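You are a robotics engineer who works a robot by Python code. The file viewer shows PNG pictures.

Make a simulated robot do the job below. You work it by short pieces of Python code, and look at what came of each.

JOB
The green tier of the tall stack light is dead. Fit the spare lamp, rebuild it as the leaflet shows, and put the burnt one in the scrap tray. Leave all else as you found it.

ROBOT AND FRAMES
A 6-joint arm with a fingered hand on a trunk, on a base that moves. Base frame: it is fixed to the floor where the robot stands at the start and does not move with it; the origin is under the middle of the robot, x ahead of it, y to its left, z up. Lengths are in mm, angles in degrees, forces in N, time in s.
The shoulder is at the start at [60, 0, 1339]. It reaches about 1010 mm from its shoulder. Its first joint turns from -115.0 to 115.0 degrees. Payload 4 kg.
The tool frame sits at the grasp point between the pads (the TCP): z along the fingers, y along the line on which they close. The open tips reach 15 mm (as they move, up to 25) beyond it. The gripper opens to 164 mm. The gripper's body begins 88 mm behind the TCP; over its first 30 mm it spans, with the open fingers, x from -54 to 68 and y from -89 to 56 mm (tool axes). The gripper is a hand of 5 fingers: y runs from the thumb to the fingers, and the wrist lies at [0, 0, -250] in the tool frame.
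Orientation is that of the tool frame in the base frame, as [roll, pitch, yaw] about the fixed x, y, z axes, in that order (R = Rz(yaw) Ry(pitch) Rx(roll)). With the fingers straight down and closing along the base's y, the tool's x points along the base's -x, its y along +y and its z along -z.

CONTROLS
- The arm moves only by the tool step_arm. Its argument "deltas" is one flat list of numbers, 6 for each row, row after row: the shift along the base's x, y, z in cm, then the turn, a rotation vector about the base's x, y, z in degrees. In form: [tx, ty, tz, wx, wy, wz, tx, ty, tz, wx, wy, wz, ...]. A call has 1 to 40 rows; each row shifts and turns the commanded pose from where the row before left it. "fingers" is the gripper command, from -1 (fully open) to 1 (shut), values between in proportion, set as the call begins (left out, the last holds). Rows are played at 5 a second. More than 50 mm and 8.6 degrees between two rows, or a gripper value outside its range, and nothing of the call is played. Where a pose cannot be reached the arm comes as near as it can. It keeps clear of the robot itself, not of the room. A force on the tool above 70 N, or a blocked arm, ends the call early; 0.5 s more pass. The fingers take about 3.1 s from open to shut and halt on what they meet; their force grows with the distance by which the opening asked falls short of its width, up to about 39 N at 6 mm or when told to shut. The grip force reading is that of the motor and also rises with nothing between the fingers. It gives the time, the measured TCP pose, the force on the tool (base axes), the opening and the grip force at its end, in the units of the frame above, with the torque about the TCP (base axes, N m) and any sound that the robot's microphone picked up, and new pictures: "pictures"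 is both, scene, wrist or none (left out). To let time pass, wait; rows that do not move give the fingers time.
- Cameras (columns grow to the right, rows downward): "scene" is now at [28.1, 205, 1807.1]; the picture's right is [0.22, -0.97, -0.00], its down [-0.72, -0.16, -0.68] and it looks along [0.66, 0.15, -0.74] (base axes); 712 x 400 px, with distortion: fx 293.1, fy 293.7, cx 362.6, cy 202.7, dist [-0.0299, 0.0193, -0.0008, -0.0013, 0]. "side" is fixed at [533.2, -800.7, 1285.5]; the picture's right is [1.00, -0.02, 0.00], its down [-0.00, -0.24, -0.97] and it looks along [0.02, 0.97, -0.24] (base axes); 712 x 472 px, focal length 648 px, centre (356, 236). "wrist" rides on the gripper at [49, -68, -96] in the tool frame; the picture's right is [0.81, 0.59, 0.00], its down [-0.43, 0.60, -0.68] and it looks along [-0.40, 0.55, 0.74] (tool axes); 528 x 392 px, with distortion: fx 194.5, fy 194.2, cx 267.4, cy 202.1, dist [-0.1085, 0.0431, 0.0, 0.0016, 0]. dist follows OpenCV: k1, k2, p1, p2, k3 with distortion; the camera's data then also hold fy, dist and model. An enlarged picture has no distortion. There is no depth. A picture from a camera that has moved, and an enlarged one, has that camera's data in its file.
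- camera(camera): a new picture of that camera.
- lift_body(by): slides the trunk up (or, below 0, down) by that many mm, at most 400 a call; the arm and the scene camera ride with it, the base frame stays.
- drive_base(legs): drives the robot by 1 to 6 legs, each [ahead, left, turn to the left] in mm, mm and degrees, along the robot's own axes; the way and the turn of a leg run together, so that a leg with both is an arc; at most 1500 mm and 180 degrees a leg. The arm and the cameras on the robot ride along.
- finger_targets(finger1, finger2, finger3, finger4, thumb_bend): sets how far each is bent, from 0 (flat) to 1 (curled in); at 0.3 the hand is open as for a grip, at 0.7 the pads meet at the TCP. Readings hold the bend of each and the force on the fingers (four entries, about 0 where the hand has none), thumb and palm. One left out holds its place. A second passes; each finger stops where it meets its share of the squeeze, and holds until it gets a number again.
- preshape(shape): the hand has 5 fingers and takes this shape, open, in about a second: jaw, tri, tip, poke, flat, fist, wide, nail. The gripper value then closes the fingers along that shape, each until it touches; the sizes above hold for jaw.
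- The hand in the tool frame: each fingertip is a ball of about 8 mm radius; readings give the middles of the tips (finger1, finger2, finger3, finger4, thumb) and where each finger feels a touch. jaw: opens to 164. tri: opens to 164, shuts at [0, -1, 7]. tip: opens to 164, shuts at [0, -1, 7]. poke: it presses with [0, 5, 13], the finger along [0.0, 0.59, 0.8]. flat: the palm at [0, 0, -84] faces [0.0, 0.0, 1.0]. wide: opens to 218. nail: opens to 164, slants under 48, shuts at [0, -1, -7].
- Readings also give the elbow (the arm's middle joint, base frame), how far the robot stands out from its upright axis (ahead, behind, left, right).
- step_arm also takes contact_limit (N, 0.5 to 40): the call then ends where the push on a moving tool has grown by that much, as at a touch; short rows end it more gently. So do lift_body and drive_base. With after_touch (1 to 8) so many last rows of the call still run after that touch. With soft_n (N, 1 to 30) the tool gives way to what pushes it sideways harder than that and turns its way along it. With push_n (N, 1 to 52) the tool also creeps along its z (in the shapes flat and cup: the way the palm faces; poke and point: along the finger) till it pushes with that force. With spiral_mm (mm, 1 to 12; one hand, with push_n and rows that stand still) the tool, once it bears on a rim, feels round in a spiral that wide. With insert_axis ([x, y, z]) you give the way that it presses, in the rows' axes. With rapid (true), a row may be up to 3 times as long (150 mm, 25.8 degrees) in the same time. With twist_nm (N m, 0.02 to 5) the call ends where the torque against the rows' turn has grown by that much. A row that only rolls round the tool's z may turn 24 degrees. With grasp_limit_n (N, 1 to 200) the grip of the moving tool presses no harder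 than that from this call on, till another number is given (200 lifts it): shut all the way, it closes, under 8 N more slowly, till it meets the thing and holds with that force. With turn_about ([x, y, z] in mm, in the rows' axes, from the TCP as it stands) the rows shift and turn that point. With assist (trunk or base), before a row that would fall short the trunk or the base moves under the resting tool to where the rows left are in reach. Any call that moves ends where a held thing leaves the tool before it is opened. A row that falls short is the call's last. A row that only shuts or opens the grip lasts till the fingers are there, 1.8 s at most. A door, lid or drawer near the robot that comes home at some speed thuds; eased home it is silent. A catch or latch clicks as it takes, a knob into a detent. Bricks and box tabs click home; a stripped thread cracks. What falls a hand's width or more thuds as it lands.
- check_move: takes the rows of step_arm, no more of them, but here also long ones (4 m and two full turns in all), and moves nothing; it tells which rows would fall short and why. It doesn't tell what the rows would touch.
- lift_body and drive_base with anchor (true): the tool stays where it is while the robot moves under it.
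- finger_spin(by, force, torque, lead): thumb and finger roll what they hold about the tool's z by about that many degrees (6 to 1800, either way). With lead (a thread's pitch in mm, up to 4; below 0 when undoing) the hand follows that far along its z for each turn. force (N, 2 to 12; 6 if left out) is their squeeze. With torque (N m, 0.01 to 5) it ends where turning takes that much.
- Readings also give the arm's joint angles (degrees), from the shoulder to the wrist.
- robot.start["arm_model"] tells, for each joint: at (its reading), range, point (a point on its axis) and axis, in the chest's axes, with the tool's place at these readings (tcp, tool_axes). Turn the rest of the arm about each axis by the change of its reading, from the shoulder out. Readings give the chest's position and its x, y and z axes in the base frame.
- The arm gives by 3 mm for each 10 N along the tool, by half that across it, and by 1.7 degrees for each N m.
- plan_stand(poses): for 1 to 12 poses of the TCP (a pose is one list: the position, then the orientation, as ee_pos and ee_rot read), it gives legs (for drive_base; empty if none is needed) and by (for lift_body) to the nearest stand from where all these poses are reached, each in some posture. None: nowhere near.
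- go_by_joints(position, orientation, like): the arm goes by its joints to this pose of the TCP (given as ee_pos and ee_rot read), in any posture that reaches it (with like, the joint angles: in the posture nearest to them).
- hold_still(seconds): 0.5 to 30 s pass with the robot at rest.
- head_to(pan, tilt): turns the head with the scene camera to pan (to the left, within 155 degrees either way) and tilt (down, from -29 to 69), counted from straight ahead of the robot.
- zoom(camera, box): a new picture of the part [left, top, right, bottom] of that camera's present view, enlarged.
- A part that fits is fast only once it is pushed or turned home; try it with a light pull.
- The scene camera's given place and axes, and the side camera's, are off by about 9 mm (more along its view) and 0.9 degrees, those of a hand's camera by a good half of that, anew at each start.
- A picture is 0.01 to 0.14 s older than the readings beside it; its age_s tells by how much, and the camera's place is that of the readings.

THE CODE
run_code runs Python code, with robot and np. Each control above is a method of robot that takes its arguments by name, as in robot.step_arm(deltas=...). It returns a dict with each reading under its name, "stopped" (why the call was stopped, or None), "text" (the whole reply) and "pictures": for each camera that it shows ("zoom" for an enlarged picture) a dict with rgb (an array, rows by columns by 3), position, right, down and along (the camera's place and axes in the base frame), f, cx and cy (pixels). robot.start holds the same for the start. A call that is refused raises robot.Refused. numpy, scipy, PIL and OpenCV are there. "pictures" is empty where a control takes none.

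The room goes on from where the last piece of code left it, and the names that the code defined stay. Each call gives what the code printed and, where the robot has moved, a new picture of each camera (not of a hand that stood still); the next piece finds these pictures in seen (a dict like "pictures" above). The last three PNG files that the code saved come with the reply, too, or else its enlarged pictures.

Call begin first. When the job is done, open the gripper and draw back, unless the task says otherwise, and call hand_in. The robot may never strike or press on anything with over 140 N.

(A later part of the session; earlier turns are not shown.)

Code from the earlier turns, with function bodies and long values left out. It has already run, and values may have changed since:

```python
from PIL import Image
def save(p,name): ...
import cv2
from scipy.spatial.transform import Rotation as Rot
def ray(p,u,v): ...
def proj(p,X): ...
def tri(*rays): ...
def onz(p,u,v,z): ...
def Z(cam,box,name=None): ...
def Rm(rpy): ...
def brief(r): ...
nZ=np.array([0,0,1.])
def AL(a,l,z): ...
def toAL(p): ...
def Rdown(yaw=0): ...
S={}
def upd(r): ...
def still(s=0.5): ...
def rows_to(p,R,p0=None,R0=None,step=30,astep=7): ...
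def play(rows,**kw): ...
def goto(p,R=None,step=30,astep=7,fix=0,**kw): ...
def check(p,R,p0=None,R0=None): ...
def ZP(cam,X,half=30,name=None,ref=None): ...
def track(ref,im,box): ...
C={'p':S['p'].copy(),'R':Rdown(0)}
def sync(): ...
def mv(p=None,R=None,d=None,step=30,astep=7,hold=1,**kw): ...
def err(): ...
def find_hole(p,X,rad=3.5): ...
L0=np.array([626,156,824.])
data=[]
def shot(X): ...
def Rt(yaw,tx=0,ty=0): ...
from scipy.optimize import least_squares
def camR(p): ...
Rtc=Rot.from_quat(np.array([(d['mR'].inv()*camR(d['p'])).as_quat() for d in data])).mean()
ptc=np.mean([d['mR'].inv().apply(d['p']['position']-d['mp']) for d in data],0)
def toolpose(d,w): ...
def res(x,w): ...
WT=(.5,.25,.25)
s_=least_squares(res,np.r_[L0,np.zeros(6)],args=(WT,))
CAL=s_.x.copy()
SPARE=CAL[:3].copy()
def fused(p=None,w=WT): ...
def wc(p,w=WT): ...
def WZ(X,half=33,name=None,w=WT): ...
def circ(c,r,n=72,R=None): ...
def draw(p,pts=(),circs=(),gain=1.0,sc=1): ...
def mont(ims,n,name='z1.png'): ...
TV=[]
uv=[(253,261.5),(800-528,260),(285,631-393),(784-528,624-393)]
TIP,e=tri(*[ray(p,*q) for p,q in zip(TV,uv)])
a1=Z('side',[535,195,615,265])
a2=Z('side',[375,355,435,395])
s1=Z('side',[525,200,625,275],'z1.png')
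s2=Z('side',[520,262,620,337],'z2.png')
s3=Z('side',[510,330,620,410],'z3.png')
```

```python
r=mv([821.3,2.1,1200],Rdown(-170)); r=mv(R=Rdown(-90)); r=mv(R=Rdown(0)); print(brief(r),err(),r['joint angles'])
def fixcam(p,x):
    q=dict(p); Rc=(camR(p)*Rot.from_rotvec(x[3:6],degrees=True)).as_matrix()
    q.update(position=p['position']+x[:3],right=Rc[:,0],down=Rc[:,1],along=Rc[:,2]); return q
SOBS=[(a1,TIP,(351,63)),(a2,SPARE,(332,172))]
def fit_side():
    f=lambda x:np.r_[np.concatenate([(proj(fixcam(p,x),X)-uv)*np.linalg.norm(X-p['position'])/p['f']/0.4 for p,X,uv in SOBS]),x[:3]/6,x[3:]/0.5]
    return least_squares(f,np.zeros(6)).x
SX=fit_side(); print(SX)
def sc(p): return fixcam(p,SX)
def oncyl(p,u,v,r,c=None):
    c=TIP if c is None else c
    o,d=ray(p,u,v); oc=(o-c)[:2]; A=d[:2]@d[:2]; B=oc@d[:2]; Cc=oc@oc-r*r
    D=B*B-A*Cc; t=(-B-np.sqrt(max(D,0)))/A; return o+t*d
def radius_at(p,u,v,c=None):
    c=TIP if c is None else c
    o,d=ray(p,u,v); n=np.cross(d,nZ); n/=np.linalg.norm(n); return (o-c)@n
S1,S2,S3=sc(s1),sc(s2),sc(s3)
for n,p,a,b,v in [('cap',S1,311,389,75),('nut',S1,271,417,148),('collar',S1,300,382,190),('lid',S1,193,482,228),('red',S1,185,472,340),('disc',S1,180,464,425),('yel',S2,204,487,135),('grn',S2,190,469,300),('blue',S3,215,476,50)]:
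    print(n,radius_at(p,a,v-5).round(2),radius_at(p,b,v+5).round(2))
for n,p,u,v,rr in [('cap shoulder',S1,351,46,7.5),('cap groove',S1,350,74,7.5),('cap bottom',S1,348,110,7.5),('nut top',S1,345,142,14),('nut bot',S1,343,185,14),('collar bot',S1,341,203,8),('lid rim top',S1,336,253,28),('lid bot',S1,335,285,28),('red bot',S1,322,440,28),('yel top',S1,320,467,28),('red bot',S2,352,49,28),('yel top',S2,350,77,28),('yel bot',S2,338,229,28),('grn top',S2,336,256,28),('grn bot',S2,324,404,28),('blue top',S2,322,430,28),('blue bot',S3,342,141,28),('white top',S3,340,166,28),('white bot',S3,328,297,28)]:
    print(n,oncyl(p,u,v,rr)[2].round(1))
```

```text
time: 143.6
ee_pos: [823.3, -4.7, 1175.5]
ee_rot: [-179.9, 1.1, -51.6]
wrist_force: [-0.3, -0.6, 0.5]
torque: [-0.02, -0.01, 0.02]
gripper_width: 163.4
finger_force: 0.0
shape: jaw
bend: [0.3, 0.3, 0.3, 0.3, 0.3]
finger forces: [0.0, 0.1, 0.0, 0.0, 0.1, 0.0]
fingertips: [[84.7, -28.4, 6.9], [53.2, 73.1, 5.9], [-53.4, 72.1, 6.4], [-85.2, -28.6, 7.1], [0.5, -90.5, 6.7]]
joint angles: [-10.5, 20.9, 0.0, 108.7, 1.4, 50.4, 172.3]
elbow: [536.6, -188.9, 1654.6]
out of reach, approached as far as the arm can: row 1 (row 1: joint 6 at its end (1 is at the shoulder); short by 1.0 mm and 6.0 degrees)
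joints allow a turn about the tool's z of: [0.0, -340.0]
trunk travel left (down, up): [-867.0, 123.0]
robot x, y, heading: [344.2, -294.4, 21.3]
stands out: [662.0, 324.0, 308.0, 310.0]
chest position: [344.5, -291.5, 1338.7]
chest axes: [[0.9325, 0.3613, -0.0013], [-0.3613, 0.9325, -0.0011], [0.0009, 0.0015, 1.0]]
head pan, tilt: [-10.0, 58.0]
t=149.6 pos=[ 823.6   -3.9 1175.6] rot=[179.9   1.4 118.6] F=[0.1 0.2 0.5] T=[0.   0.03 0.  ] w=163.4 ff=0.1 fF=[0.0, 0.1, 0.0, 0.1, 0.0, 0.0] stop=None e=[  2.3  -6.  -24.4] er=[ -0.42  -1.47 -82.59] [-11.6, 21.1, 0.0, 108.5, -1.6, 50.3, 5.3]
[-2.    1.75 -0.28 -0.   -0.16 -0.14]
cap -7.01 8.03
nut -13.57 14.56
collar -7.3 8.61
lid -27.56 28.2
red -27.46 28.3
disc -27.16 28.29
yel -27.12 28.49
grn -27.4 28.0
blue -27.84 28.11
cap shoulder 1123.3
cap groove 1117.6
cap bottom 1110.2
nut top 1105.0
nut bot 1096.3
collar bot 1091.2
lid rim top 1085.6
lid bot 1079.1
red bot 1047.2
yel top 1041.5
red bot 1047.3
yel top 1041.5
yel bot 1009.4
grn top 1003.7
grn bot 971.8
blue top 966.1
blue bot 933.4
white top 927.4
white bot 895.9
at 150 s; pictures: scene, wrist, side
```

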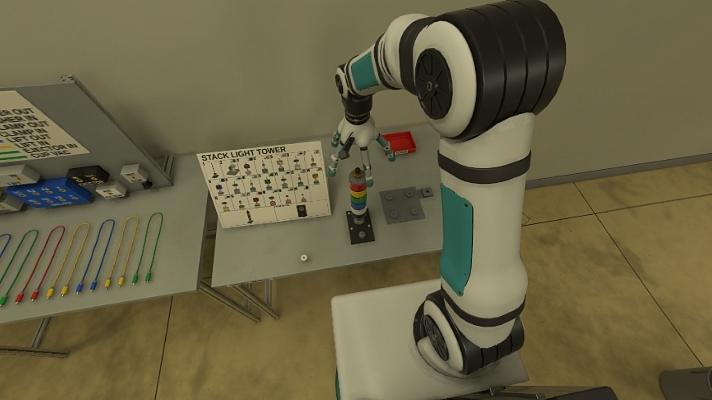

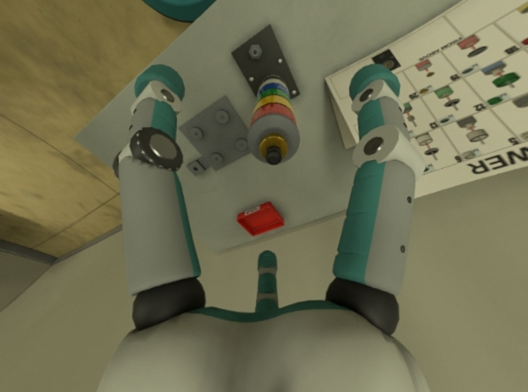

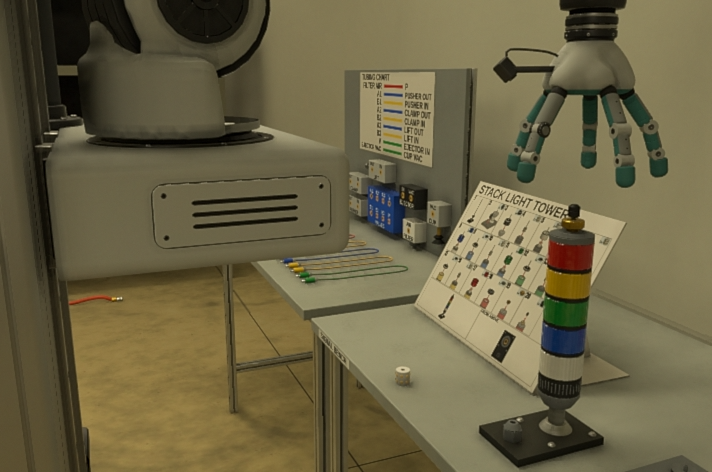

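```python
class Halt(Exception): pass
def sync(): C['p']=S['p'].copy(); C['R']=S['R']; C['v']=0.7; C['vr']=0.03
def filt():
    C['v']+=0.02; k=C['v']/(C['v']+0.8); C['p']=C['p']+k*(S['p']-C['p']); C['v']*=1-k
    C['vr']+=0.001; k=C['vr']/(C['vr']+0.03); C['R']=Rot.from_rotvec(k*(S['R']*C['R'].inv()).as_rotvec())*C['R']; C['vr']*=1-k
def play(rows,**kw):
    r=None
    for i in range(0,len(rows),40):
        r=upd(robot.step_arm(deltas=[float(x) for row in rows[i:i+40] for x in row],**kw))
        if 'out of reach' in r['text']:
            print(r['text']); sync(); raise Halt('short')
        extra=[l for l in r['text'].split('\n') if l.split(':')[0] not in KNOWN]
        if extra: print('  >>',extra)
        if r['stopped']: break
    return r
KNOWN={l.split(':')[0] for l in S['r']['text'].split('\n')}|{'mean force',"joints allow a turn about the tool's z of"}
def mv(p=None,R=None,d=None,step=30,astep=7,hold=1,free=True,ok_stop=False,**kw):
    if d is not None: p=C['p']+np.array(d,float)
    p=C['p'] if p is None else np.array(p,float); R=C['R'] if R is None else R
    assert (R*C['R'].inv()).magnitude()<np.radians(150)
    rows=rows_to(p,R,C['p'],C['R'],step,astep)+[[0]*6]*hold
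    r=play(rows,**kw)
    if r['stopped']:
        sync()
        if not ok_stop: print(brief(r)); raise Halt(r['stopped'])
        return r
    C['p']=p.copy(); C['R']=R
    if free:
        if np.linalg.norm(S['p']-p)>5 or (R*S['R'].inv()).magnitude()>np.radians(1.5):
            print(brief(r),err()); sync(); raise Halt('off')
        filt()
    return r
sync()
r=mv([821.3,2.1,1200],Rdown(-40)); r=mv(R=Rdown(0),p=[821.3,2.1,1200]); print(brief(r),err())
r=mv(AL(800,-520,1200),Rdown(0)); r=mv(AL(800,-520,900),Rdown(0),hold=3); print(brief(r),err())
PEG={'p1':np.array([943.4,-101.4,808]),'p2':np.array([972.8,-178.7,808]),'p3':np.array([864.9,-129.8,808]),'p4':np.array([895.3,-208.1,808]),'blk':np.array([996.8,-249.3,810])}
PV=[]
for pos,yaw in [(AL(800,-490,900),0),(AL(820,-540,900),-120)]:
    r=mv(pos,Rdown(yaw),hold=3); print(err())
    PV.append(WZ(AL(800,-500,808),75))
mont([draw(p,PEG.values(),gain=1.8,sc=1.5) for p in PV],2)
```

```text
t=153.0 pos=[ 821.     0.4 1199.4] rot=[-179.7   -0.3 -158.9] F=[-0.3 -0.6 -0.6] T=[0.02 0.   0.03] w=163.4 ff=0.0 fF=[0.0, 0.0, 0.1, 0.0, 0.0, 0.0] stop=None e=[-0.2  -1.13 -0.4 ] er=[-0.25  0.11 -0.06]
t=158.9 pos=[ 934.4 -192.8  898.7] rot=[ 180.     0.1 -159.1] F=[-1.1 -0.8 -0.4] T=[ 0.02 -0.03 -0.01] w=163.4 ff=0.1 fF=[0.1, 0.1, 0.0, 0.0, 0.0, 0.0] stop=None e=[ 0.39  2.1  -1.01] er=[ 0.03 -0.07 -0.23]
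e=[0.68 1.31 0.16] er=[ 0.03 -0.07 -0.24]
e=[-0.39 -0.39 -0.33] er=[-0.21  0.19  0.32]
at 164 s; pictures: scene, wrist, side, z1.png
```

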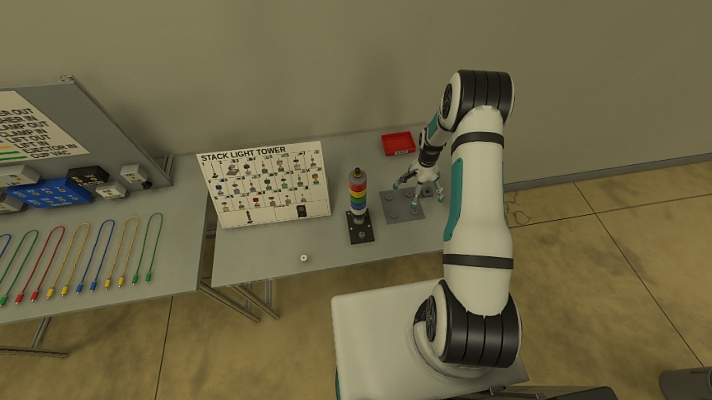

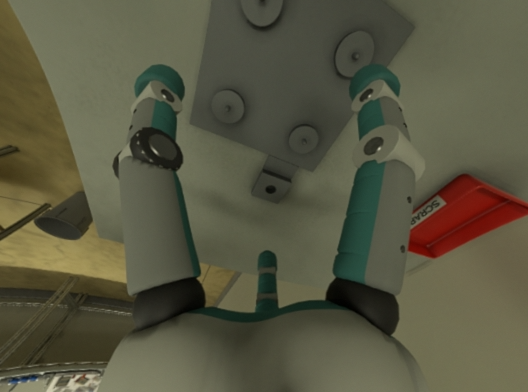

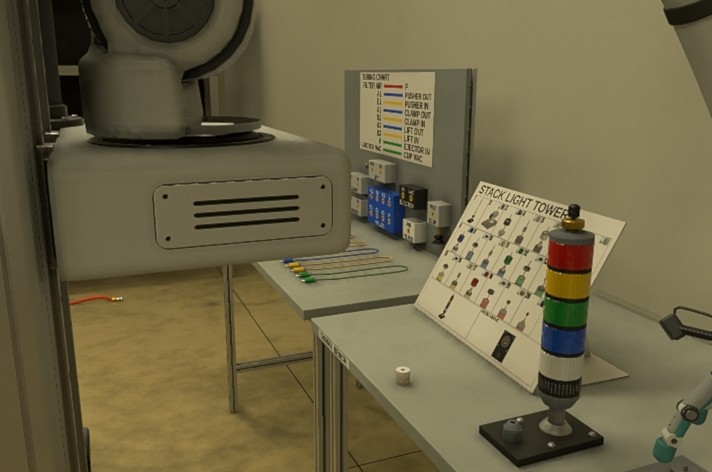

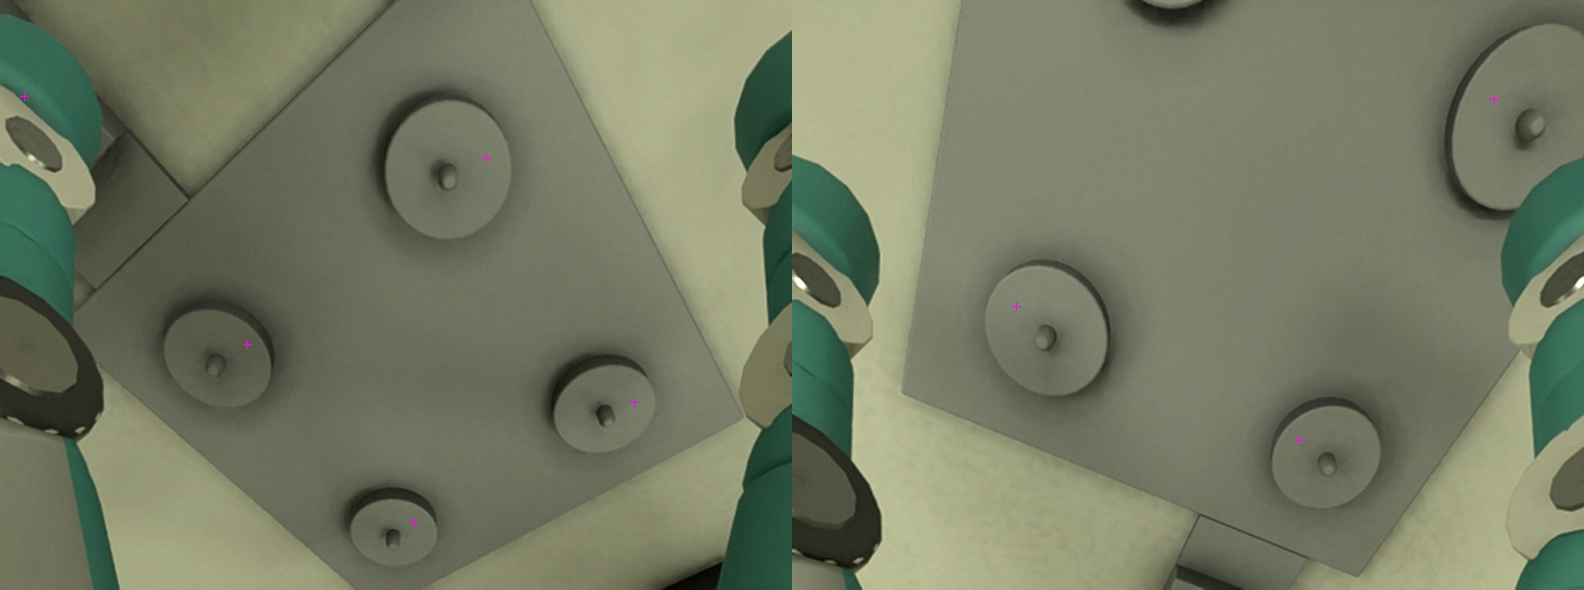

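```python
def us(u,v,sc_=1.5,off=0): return ((u-off+0.5)/sc_-0.5,(v+0.5)/sc_-0.5)
A,B=PV
print('p4 pad',tri(ray(A,*us(448,169)),ray(B,*us(1046,330,off=792))),'tip',tri(ray(A,*us(449,183)),ray(B,*us(1045,342,off=792))))
print('p2 pad',tri(ray(A,*us(218,357)),ray(B,*us(1326,456,off=792))),'tip',tri(ray(A,*us(213,370)),ray(B,*us(1328,469,off=792))))
print('p1 pad',tri(ray(A,*us(394,532)),ray(B,*us(1527,116,off=792))),'tip',tri(ray(A,*us(393,543)),ray(B,*us(1534,130,off=792))))
print('plate corner',tri(ray(A,*us(72,317)),ray(B,*us(1358,576,off=792))), 'tab',tri(ray(A,*us(189,198)),ray(B,*us(1199,515,off=792))))
BV=[]
for yaw in [-120,0]:
    r=mv([1008,-243,870],Rdown(yaw),hold=3); BV.append(WZ([1008,-243,810],35))
mont([draw(p,[[1008,-243,810]],gain=1.8) for p in BV],2)
```

```text
p4 pad (array([ 904.55, -207.75,  806.4 ]), [0.4, 0.4]) tip (array([ 905.2 , -206.96,  816.18]), [0.1, 0.1])
p2 pad (array([ 983.27, -176.33,  805.91]), [0.4, 0.4]) tip (array([ 982.52, -176.66,  815.33]), [0.3, 0.3])
p1 pad (array([952.06, -97.12, 805.49]), [0.2, 0.2]) tip (array([952.08, -99.26, 814.46]), [0.4, 0.4])
plate corner (array([1026.15, -195.92,  797.85]), [2.1, 2.1]) tab (array([ 972.39, -217.9 ,  801.87]), [0.4, 0.4])
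at 170 s; pictures: scene, wrist, side, z1.png
```

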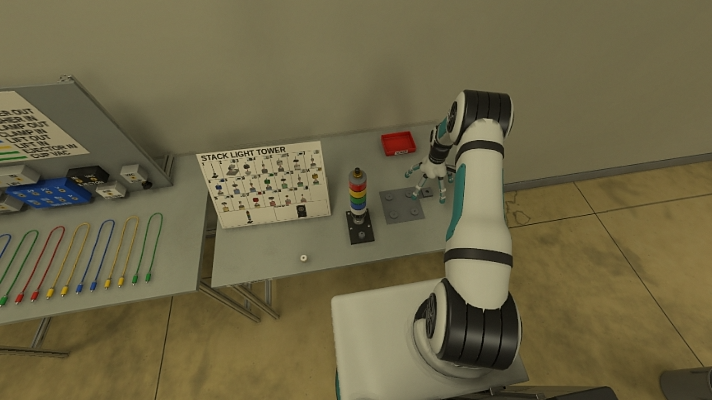

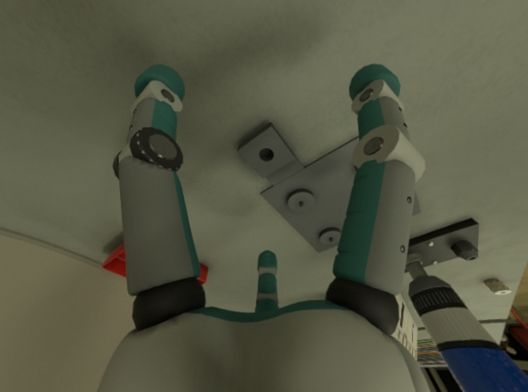

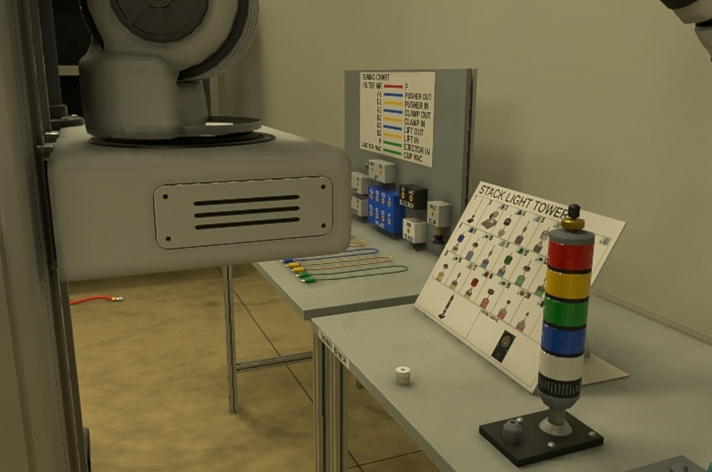

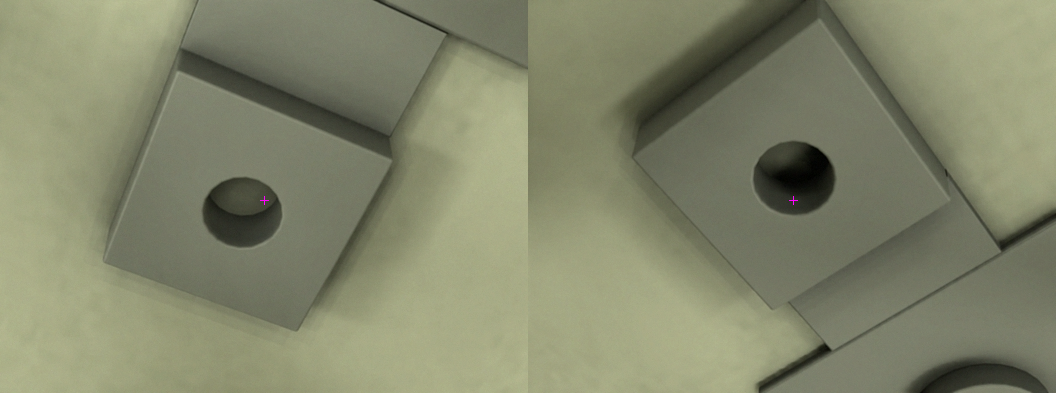

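```python
BLK,e=tri(ray(BV[0],243,212),ray(BV[1],794-528,178)); print(BLK,e,'hole d',80*((BLK-BV[0]['position'])@BV[0]['along'])/BV[0]['f'])
PEG={'p4':np.array([904.8,-207.4,806.]),'p2':np.array([983,-176.5,806.]),'p1':np.array([952.1,-98,806.])}
AX=TIP[:2].copy()
def at(z,dx=0,dy=0): return np.array([AX[0]+dx,AX[1]+dy,z])
def G(w): return float(np.clip(1-w/82.,-1,1))
def grip(w,n=6,**kw):
    r=play([[0]*6]*n,fingers=G(w),**kw); return r
def tips(): return np.array(S['r']['fingertips'])
def SZ(X,half=35,name=None):
    ref=sc(robot.start['pictures']['side']); return sc(ZP('side',X,half,name,ref))
r=mv(np.r_[C['p'][:2],1200]); r=mv(at(1200),Rdown(0))
upd(robot.preshape(shape='tip')); r=grip(30,12); print(brief(r),tips())
r=mv(at(1150),hold=2); print(err())
r=mv(at(1125),step=5,hold=2,contact_limit=4); print(brief(r),err())
a=SZ(at(1115),35); b=WZ(at(1118),45)
mont([draw(a,[at(1125.6)],gain=1.5),draw(b,[at(1125.6)],gain=1.5,sc=1.2)],2)
```

```text
[1006.75 -247.18  810.35] [0.2, 0.2] hole d 14.030790360781278
t=182.2 pos=[ 820.6    3.2 1199.4] rot=[ 179.7   -0.1 -158.8] F=[-1.6  0.3  0.2] T=[-0.02  0.01  0.01] w=30.0 ff=0.0 fF=[0.0, 0.0, 0.0, 0.0, 0.1, 0.0] stop=None [[ 112.1  -36.1  -10.2]
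 [  12.8   18.4    6.8]
 [ -13.2   18.7    6.6]
 [-113.   -36.3  -11.5]
 [  -0.6  -23.3    5.6]]
e=[-1.61 -0.01  0.08] er=[ 0.1   0.11 -0.  ]
t=185.2 pos=[ 820.2    3.2 1126. ] rot=[ 179.8   -0.1 -158.8] F=[0.3 0.7 0.2] T=[-0.01  0.02  0.  ] w=30.0 ff=0.1 fF=[0.1, 0.0, 0.1, 0.0, 0.0, 0.0] stop=None e=[-0.93  0.93  0.85] er=[ 0.09  0.09 -0.  ]
at 185 s; pictures: scene, wrist, side, z1.png
```

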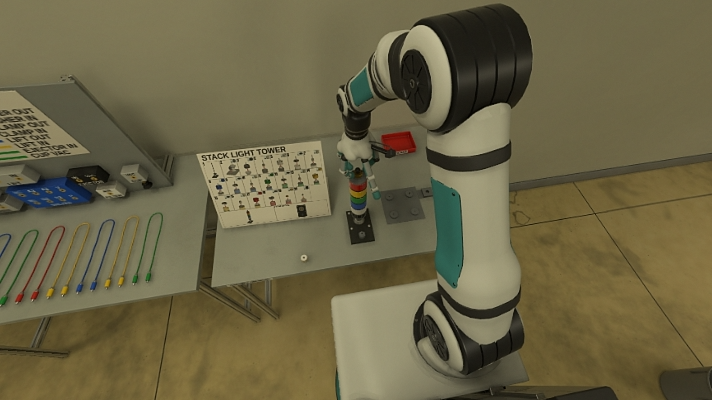

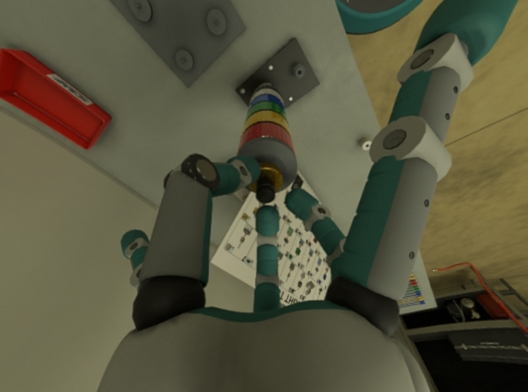

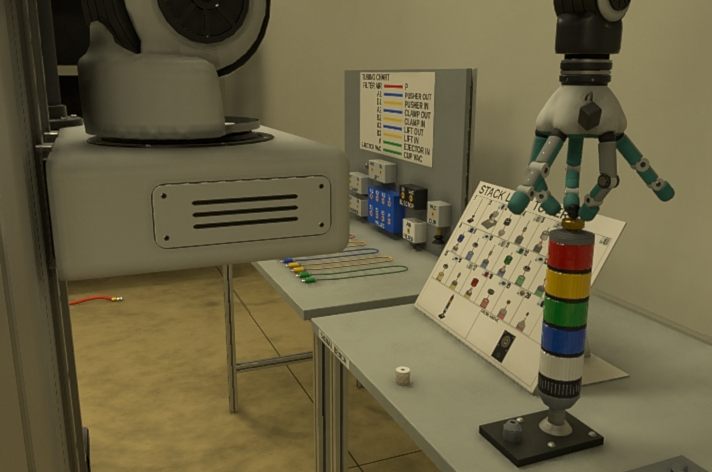

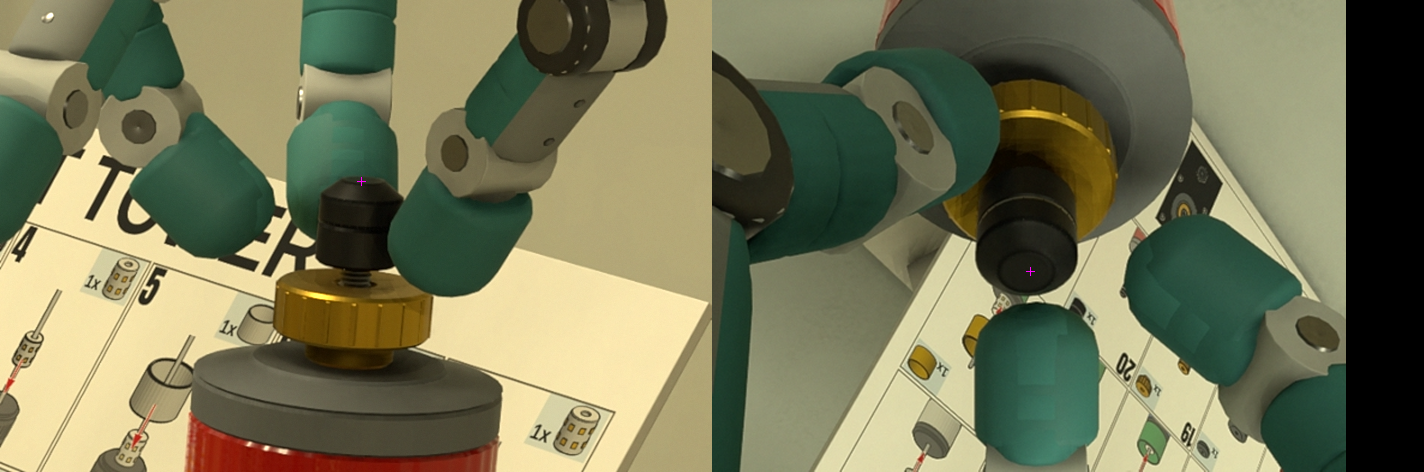

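```python
def force(s=0.6):
    r=still(s); return np.array(r['mean force'])
F0=force(1); print(F0)
r=grip(0,10,grasp_limit_n=20); print(r['text'])
print(force())
for i in range(5):
    r=mv(d=[0,0,1],free=False,hold=1); f=force(); print(i,f,S['p'],S['r']['gripper_width'],S['r']['finger forces'])
    if f[2]<-10: break
a=SZ(at(1115),35); b=WZ(at(1118),45)
mont([draw(a,[at(1125.6)],gain=1.5),draw(b,[at(1125.6)],gain=1.5,sc=1.2)],2)
```

```text
[-0.02  0.16 -0.13]
  >> ['touch: [-, [4.2, 4.8, 6.7], [-3.7, 5.8, 5.9], -, [-1.0, -8.8, 5.9]]']
time: 189.4
ee_pos: [820.6, 2.9, 1124.7]
ee_rot: [179.8, -0.2, -158.9]
wrist_force: [-2.4, -1.0, -0.3]
mean force: [-1.2, -0.63, 0.13]
torque: [-0.01, -0.01, -0.04]
gripper_width: 10.4
finger_force: 19.7
shape: tip
bend: [0.17, 0.69, 0.68, 0.16, 0.67]
finger forces: [0.0, 11.7, 10.9, 0.0, 19.8, 0.1]
fingertips: [[100.0, -33.0, -0.2], [6.8, 8.6, 6.0], [-7.5, 9.6, 6.1], [-100.3, -33.0, 0.2], [-0.2, -12.4, 5.9]]
touch: [-, [4.2, 4.8, 6.7], [-3.7, 5.8, 5.9], -, [-1.0, -8.8, 5.9]]
joint angles: [-11.8, 26.3, 0.0, 109.5, 0.3, 44.3, -78.4]
elbow: [560.3, -167.4, 1638.6]
joints allow a turn about the tool's z of: [250.0, -90.0]
trunk travel left (down, up): [-867.0, 123.0]
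robot x, y, heading: [344.2, -294.4, 21.3]
stands out: [665.0, 324.0, 308.0, 310.0]
chest position: [343.7, -291.5, 1339.1]
chest axes: [[0.9325, 0.3613, -0.0011], [-0.3613, 0.9325, -0.0011], [0.0006, 0.0015, 1.0]]
head pan, tilt: [-10.0, 58.0]
[-2.6  -1.44 -0.17]
  >> ['touch: [-, [4.7, 4.1, 6.2], [-3.9, 4.7, 5.2], -, [-1.5, -9.5, 5.7]]']
0 [-2.48 -1.99 -0.3 ] [ 820.6    3.1 1124.8] 10.3 [0.0, 11.6, 11.2, 0.1, 20.3, 0.0]
  >> ['touch: [-, [4.7, 5.0, 6.2], [-5.6, 5.2, 5.0], -, [-0.9, -9.4, 5.1]]']
1 [-2.51 -1.83 -3.56] [ 820.5    3.  1125.2] 10.3 [0.0, 10.8, 10.9, 0.1, 19.5, 0.0]
  >> ['touch: [-, [4.4, 4.7, 6.7], [-5.2, 5.2, 5.8], -, [-0.6, -8.4, 6.5]]', 'heard: pop']
2 [-1.9  -1.35 -0.61] [ 819.8    2.2 1128.8] 10.3 [0.0, 11.2, 11.4, 0.1, 20.5, 0.1]
  >> ['touch: [-, [3.9, 4.8, 5.5], [-5.3, 4.9, 7.1], -, [-1.1, -9.1, 6.0]]']
3 [-2.39 -2.14 -0.51] [ 819.8    2.2 1128.7] 10.4 [0.0, 11.4, 11.5, 0.0, 20.7, 0.1]
  >> ['touch: [-, [4.0, 5.0, 5.3], [-5.1, 5.2, 6.4], -, [-1.5, -8.7, 5.4]]']
4 [-1.47 -1.79 -1.06] [ 820.1    3.5 1129.5] 10.4 [0.0, 11.1, 11.8, 0.0, 20.7, 0.0]
at 196 s; pictures: scene, wrist, side, z1.png
```

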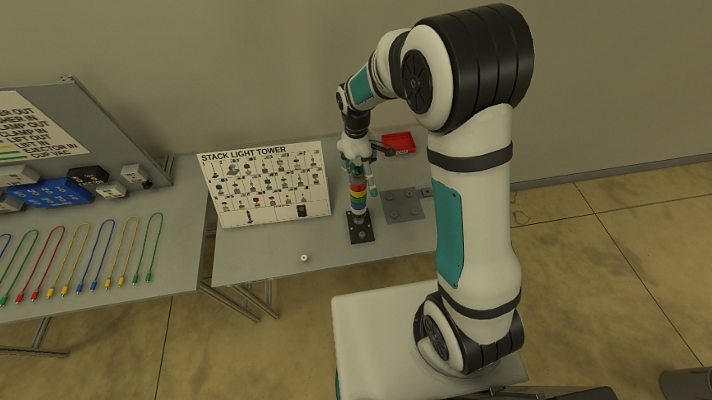

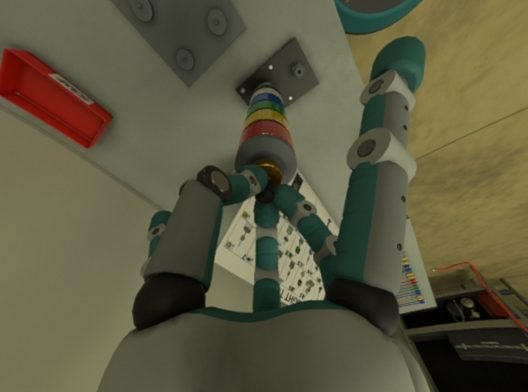

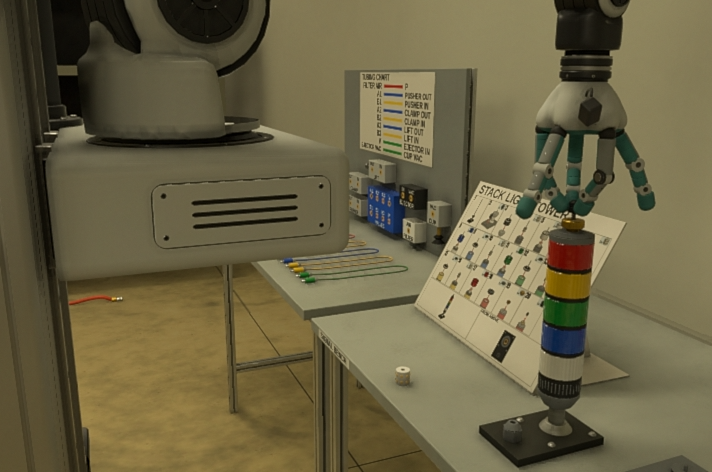

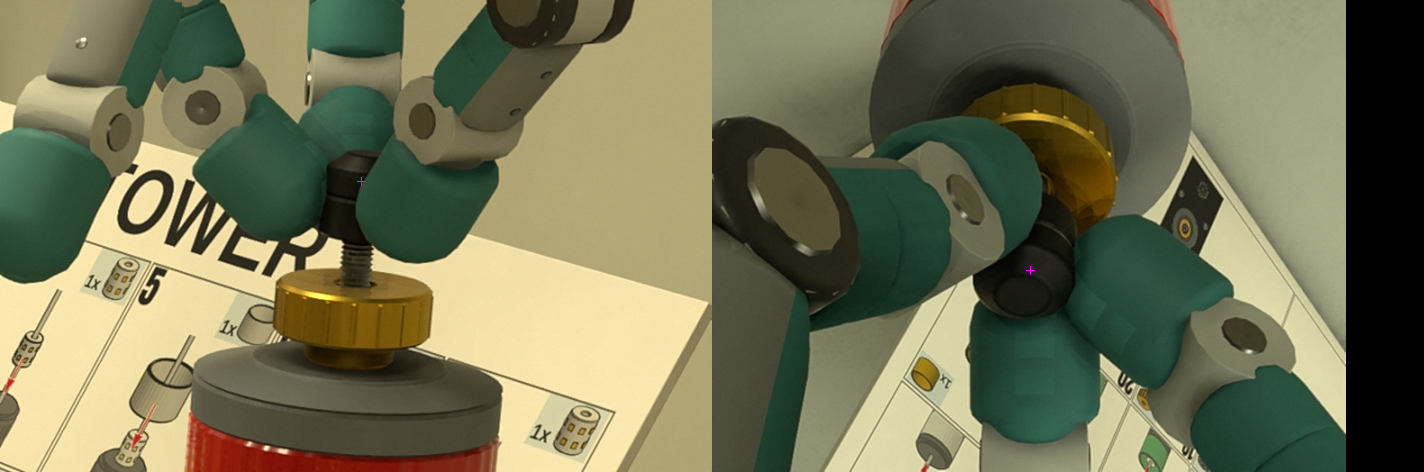

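```python
KNOWN.add('touch')
r=mv(d=[0,0,12],step=2,free=False); print(brief(r),force())
r=mv(d=[0,0,8],step=4); print(brief(r),force(),tips())
a=SZ(at(1120),35); b=WZ(at(1125),45); capref=(a,b,C['p'].copy())
mont([draw(a,[at(1125.6)],gain=1.5),draw(b,[at(1125.6)],gain=1.5,sc=1.2)],2)
```

```text
t=197.4 pos=[ 821.3    2.5 1142.7] rot=[ 179.7   -0.1 -158.8] F=[ 0.1  0.  -0.4] T=[ 0.01 -0.01 -0.04] w=10.4 ff=19.9 fF=[0.0, 10.5, 12.5, 0.0, 19.6, 0.0] stop=None [-0.04  0.26 -0.08]
t=198.8 pos=[ 820.3    1.9 1149.7] rot=[ 179.8   -0.1 -158.8] F=[0.2 0.8 0.1] T=[-0.03 -0.03 -0.05] w=10.4 ff=20.2 fF=[0.0, 11.2, 11.8, 0.0, 19.5, 0.0] stop=None [-0.23  0.21 -0.2 ] [[ 97.2 -31.9   0.8]
 [  7.2   8.5   5.8]
 [ -7.5  10.5   5.5]
 [-89.  -28.1   4.4]
 [  0.4 -13.5   6.3]]
at 199 s; pictures: scene, wrist, side, z1.png
```

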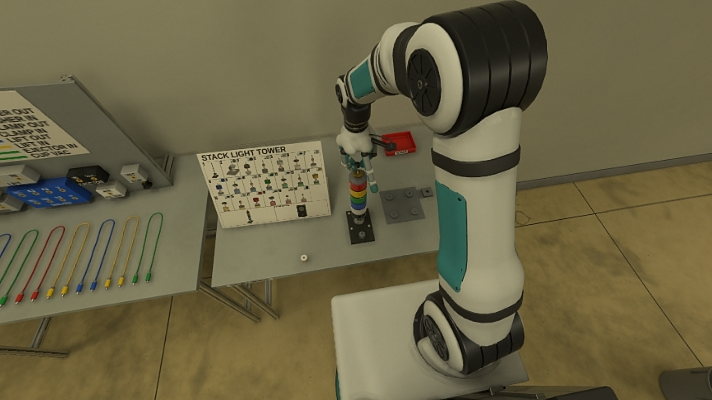

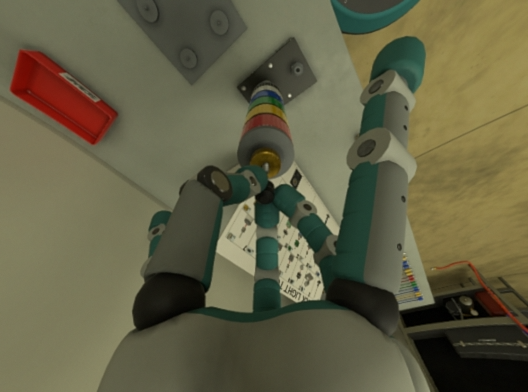

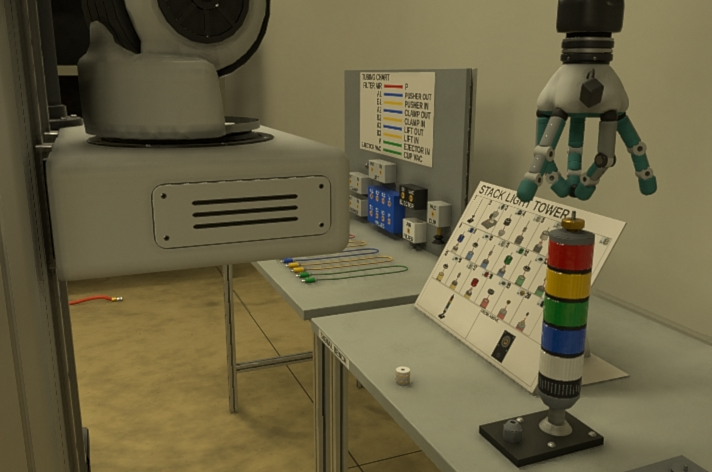

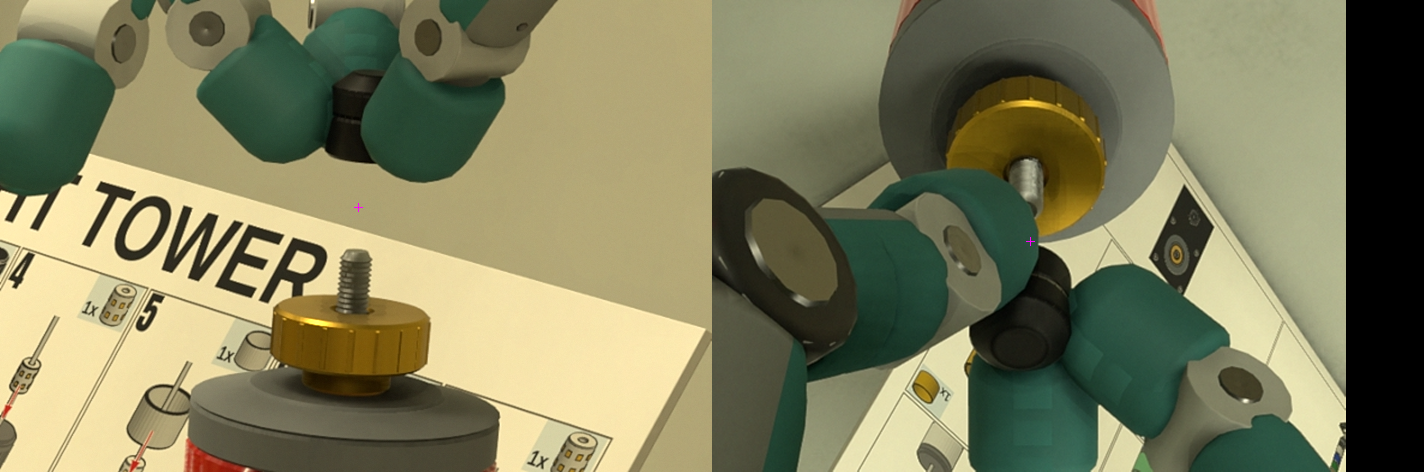

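```python
print('rod top',oncyl(a,354,252,0.01), radius_at(a,339,285),radius_at(a,368,287))
RODTOP=1117.6
SAFE=1185
def travel(xy,R=None,z=SAFE,**kw):
    if C['p'][2]<z-1: mv(np.r_[C['p'][:2],z],hold=0,**kw)
    return mv(np.r_[np.array(xy)[:2],z],R,**kw)
def touch_down(zmin,lim=2.5,step=1.0):
    r=mv(np.r_[C['p'][:2],zmin],step=step,hold=1,contact_limit=lim,ok_stop=True,free=False)
    print('touch:',brief(r)); return r
PARK={}
PARK['cap']=AL(700,-745,0)
travel(PARK['cap'],Rdown(0)); r=mv(np.r_[PARK['cap'][:2],830],hold=2); print(brief(r),err(),tips())
r=touch_down(808); print(force(),S['r']['text'])
b=WZ(C['p']-[0,0,5],45); mont([draw(b,gain=1.5,sc=1.2)],1)
```

```text
rod top [ 821.23    2.13 1116.94] -2.2538444733079066 2.9470720438195404
t=208.0 pos=[ 919.5 -442.   830.4] rot=[-179.9    0.1 -158.8] F=[ 0.1  0.7 -0.1] T=[-0.03  0.02  0.  ] w=10.6 ff=20.1 fF=[0.0, 8.0, 13.6, 0.1, 18.7, 0.0] stop=None e=[-2.16 -0.47  0.34] er=[-0.08 -0.14 -0.  ] [[ 97.2 -31.9   0.8]
 [  5.9   8.4   5.1]
 [ -7.5  10.5   5.5]
 [-89.  -28.1   4.4]
 [  0.4 -13.5   6.3]]
  >> ["stopped in row 18: the force on the tool changed by as much as was asked; the commanded pose now lies on the row's line, as far along as the tool got"]
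touch: t=212.1 pos=[ 921.2 -442.5  814.8] rot=[-179.8    0.1 -158.8] F=[ 0.1  0.5 -0.1] T=[-0.01 -0.01  0.01] w=11.4 ff=20.3 fF=[0.1, 5.9, 16.3, 0.0, 19.7, 0.1] stop=stopped in row 18: the force on the tool changed by as much as was asked; the commanded pose now lies on the row's line, as far along as the tool got
[0.35 0.08 0.82] time: 212.7
ee_pos: [921.2, -442.5, 814.8]
ee_rot: [-179.8, 0.1, -158.8]
wrist_force: [0.0, -0.1, 0.6]
mean force: [0.35, 0.08, 0.82]
torque: [-0.03, 0.02, 0.01]
gripper_width: 11.4
finger_force: 20.2
shape: tip
bend: [0.18, 0.7, 0.69, 0.27, 0.67]
finger forces: [0.0, 5.7, 16.5, 0.1, 19.4, 0.0]
fingertips: [[97.2, -31.9, 0.8], [6.7, 8.1, 6.4], [-7.5, 10.5, 5.5], [-89.0, -28.1, 4.4], [0.4, -13.5, 6.3]]
touch: [-, [3.9, 5.3, 5.8], [-4.7, 5.7, 6.2], -, [-1.7, -8.6, 6.6]]
joint angles: [39.3, 70.6, 0.0, 85.3, -0.1, 23.8, -129.2]
elbow: [729.2, -381.3, 1420.3]
trunk travel left (down, up): [-867.0, 123.0]
robot x, y, heading: [344.2, -294.4, 21.3]
stands out: [586.0, 324.0, 308.0, 443.0]
chest position: [346.4, -294.7, 1338.9]
chest axes: [[0.9325, 0.3613, -0.0016], [-0.3613, 0.9325, 0.0007], [0.0017, -0.0001, 1.0]]
head pan, tilt: [-10.0, 58.0]
at 213 s; pictures: scene, wrist, side, z1.png
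```

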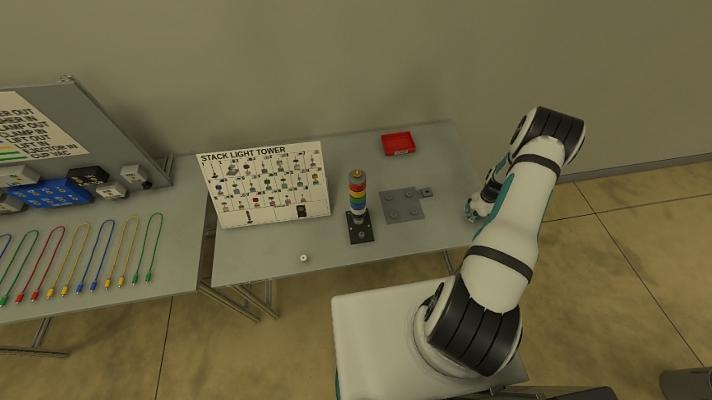

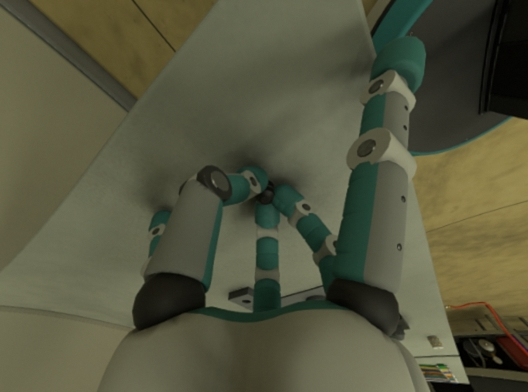

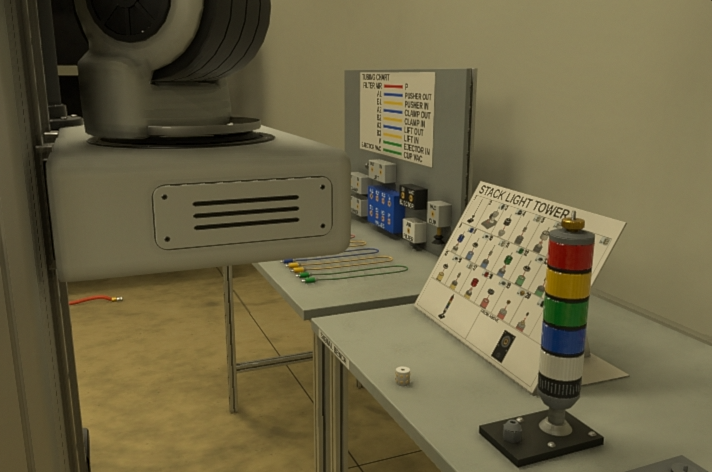

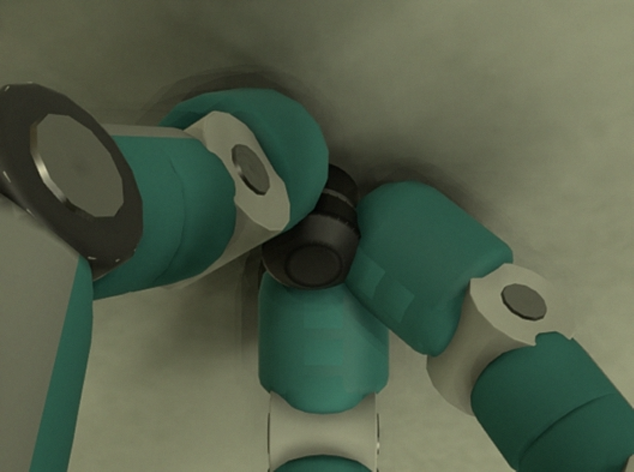

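```python
r=grip(34,6); print(brief(r))
r=mv(d=[0,0,35],step=8,hold=2); print(err())
b=WZ(np.r_[PARK['cap'][:2],808],30); mont([draw(b,[np.r_[PARK['cap'][:2],815.4]],gain=1.5,sc=1.2)],1)
```

```text
t=215.1 pos=[ 921.1 -442.5  815.1] rot=[-179.8    0.1 -158.8] F=[-0.3  0.3  1.9] T=[-0.03 -0.01 -0.01] w=34.6 ff=0.1 fF=[0.1, 0.0, 0.6, 0.0, 0.8, 0.0] stop=None
e=[-0.16 -0.32  1.  ] er=[0.05 0.02 0.  ]
at 217 s; pictures: scene, wrist, side, z1.png
```

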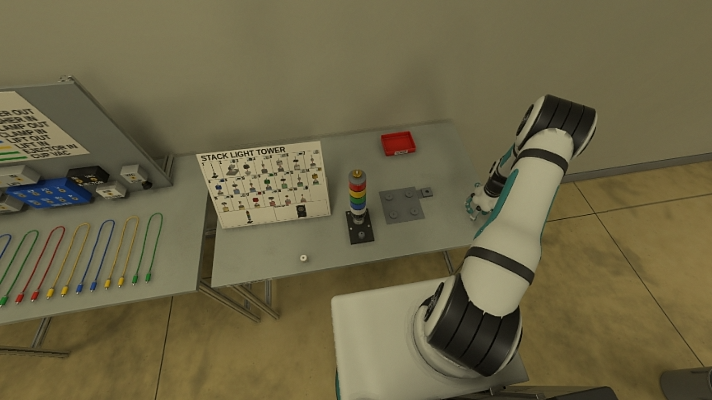

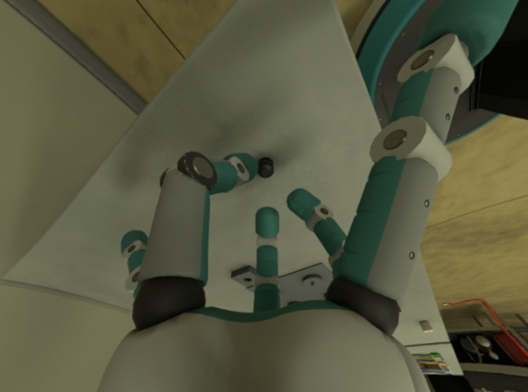

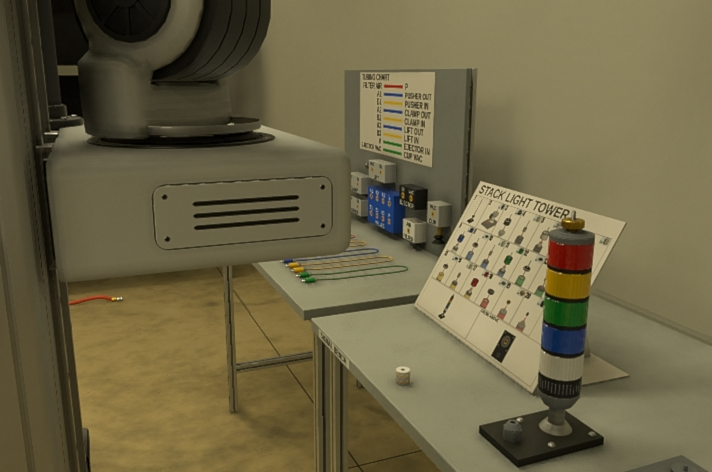

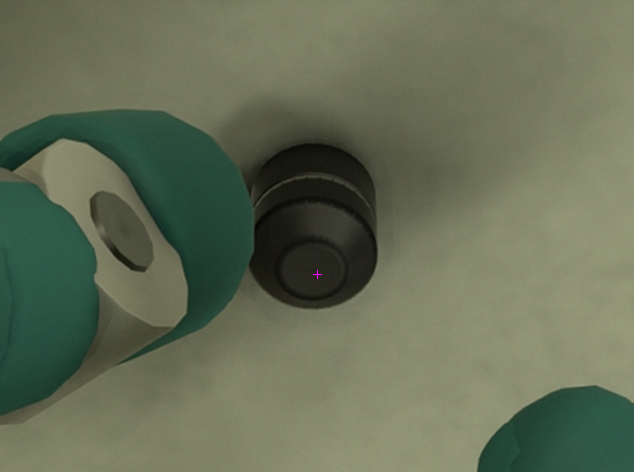

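```python
PARK['cap']=onz(b,*us(312,270,1.2),815.4); print(PARK['cap'])
RODTOP=1117.0
travel(AX,Rdown(0)); r=grip(44,4); r=mv(at(1135),hold=2); r=mv(at(1108),step=4,hold=2,contact_limit=4); print(brief(r),err())
a0=SZ(at(1100),30)
r=grip(0,8,grasp_limit_n=25); print(brief(r),force(),tips())
for i in range(8):
    r=mv(R=Rot.from_rotvec([0,0,3],degrees=True)*C['R'],free=False,hold=1); print(i,S['r']['ee_rot'],S['r']['torque'],S['r']['wrist_force'])
    if abs(S['r']['torque'][2])>0.6: break
a=SZ(at(1100),30); b=WZ(at(1103),45)
mont([draw(a0,gain=1.5),draw(a,gain=1.5)],2)
```

```text
[ 922.4  -442.13  815.4 ]
t=228.2 pos=[ 821.3    0.8 1108.9] rot=[-180.     0.1 -158.8] F=[-0.5  0.4 -1. ] T=[-0.01 -0.01 -0.01] w=43.9 ff=0.0 fF=[0.0, 0.0, 0.1, 0.0, 0.1, 0.1] stop=None e=[ 0.   -1.05  0.72] er=[ 0.02 -0.04 -0.  ]
t=230.9 pos=[ 820.5   -0.4 1108.1] rot=[-180.     0.1 -158.9] F=[-2.5  1.1 -0.2] T=[ 0.05 -0.05  0.  ] w=22.1 ff=25.2 fF=[0.0, 12.8, 16.3, 0.0, 22.7, 0.0] stop=None [-3.03  0.59 -0.18] [[ 94.4 -30.6   2.9]
 [ 10.   15.1   5.8]
 [-11.4  16.5   6.5]
 [-89.2 -29.    5.7]
 [  0.6 -18.4   6.1]]
0 [-179.9, 0.0, -156.0] [0.06, 0.01, 0.0] [-3.6, 1.9, 0.0]
1 [-179.9, 0.0, -153.0] [0.07, 0.0, 0.05] [-2.3, 1.4, 0.0]
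2 [180.0, 0.1, -149.7] [0.02, -0.05, 0.01] [-0.8, 1.3, -0.1]
3 [179.7, 0.1, -146.7] [0.03, 0.0, -0.07] [-0.7, 3.2, 0.0]
4 [179.6, 0.2, -143.9] [0.03, 0.01, -0.08] [-0.2, 2.6, -0.1]
5 [179.9, 0.1, -140.8] [0.05, -0.07, -0.11] [0.1, 3.7, -0.1]
6 [180.0, 0.3, -138.0] [0.04, -0.03, -0.07] [1.0, 4.1, 0.0]
7 [179.9, 0.2, -134.9] [0.01, -0.01, -0.07] [-0.3, 3.4, 0.1]
at 238 s; pictures: scene, wrist, side, z1.png
```

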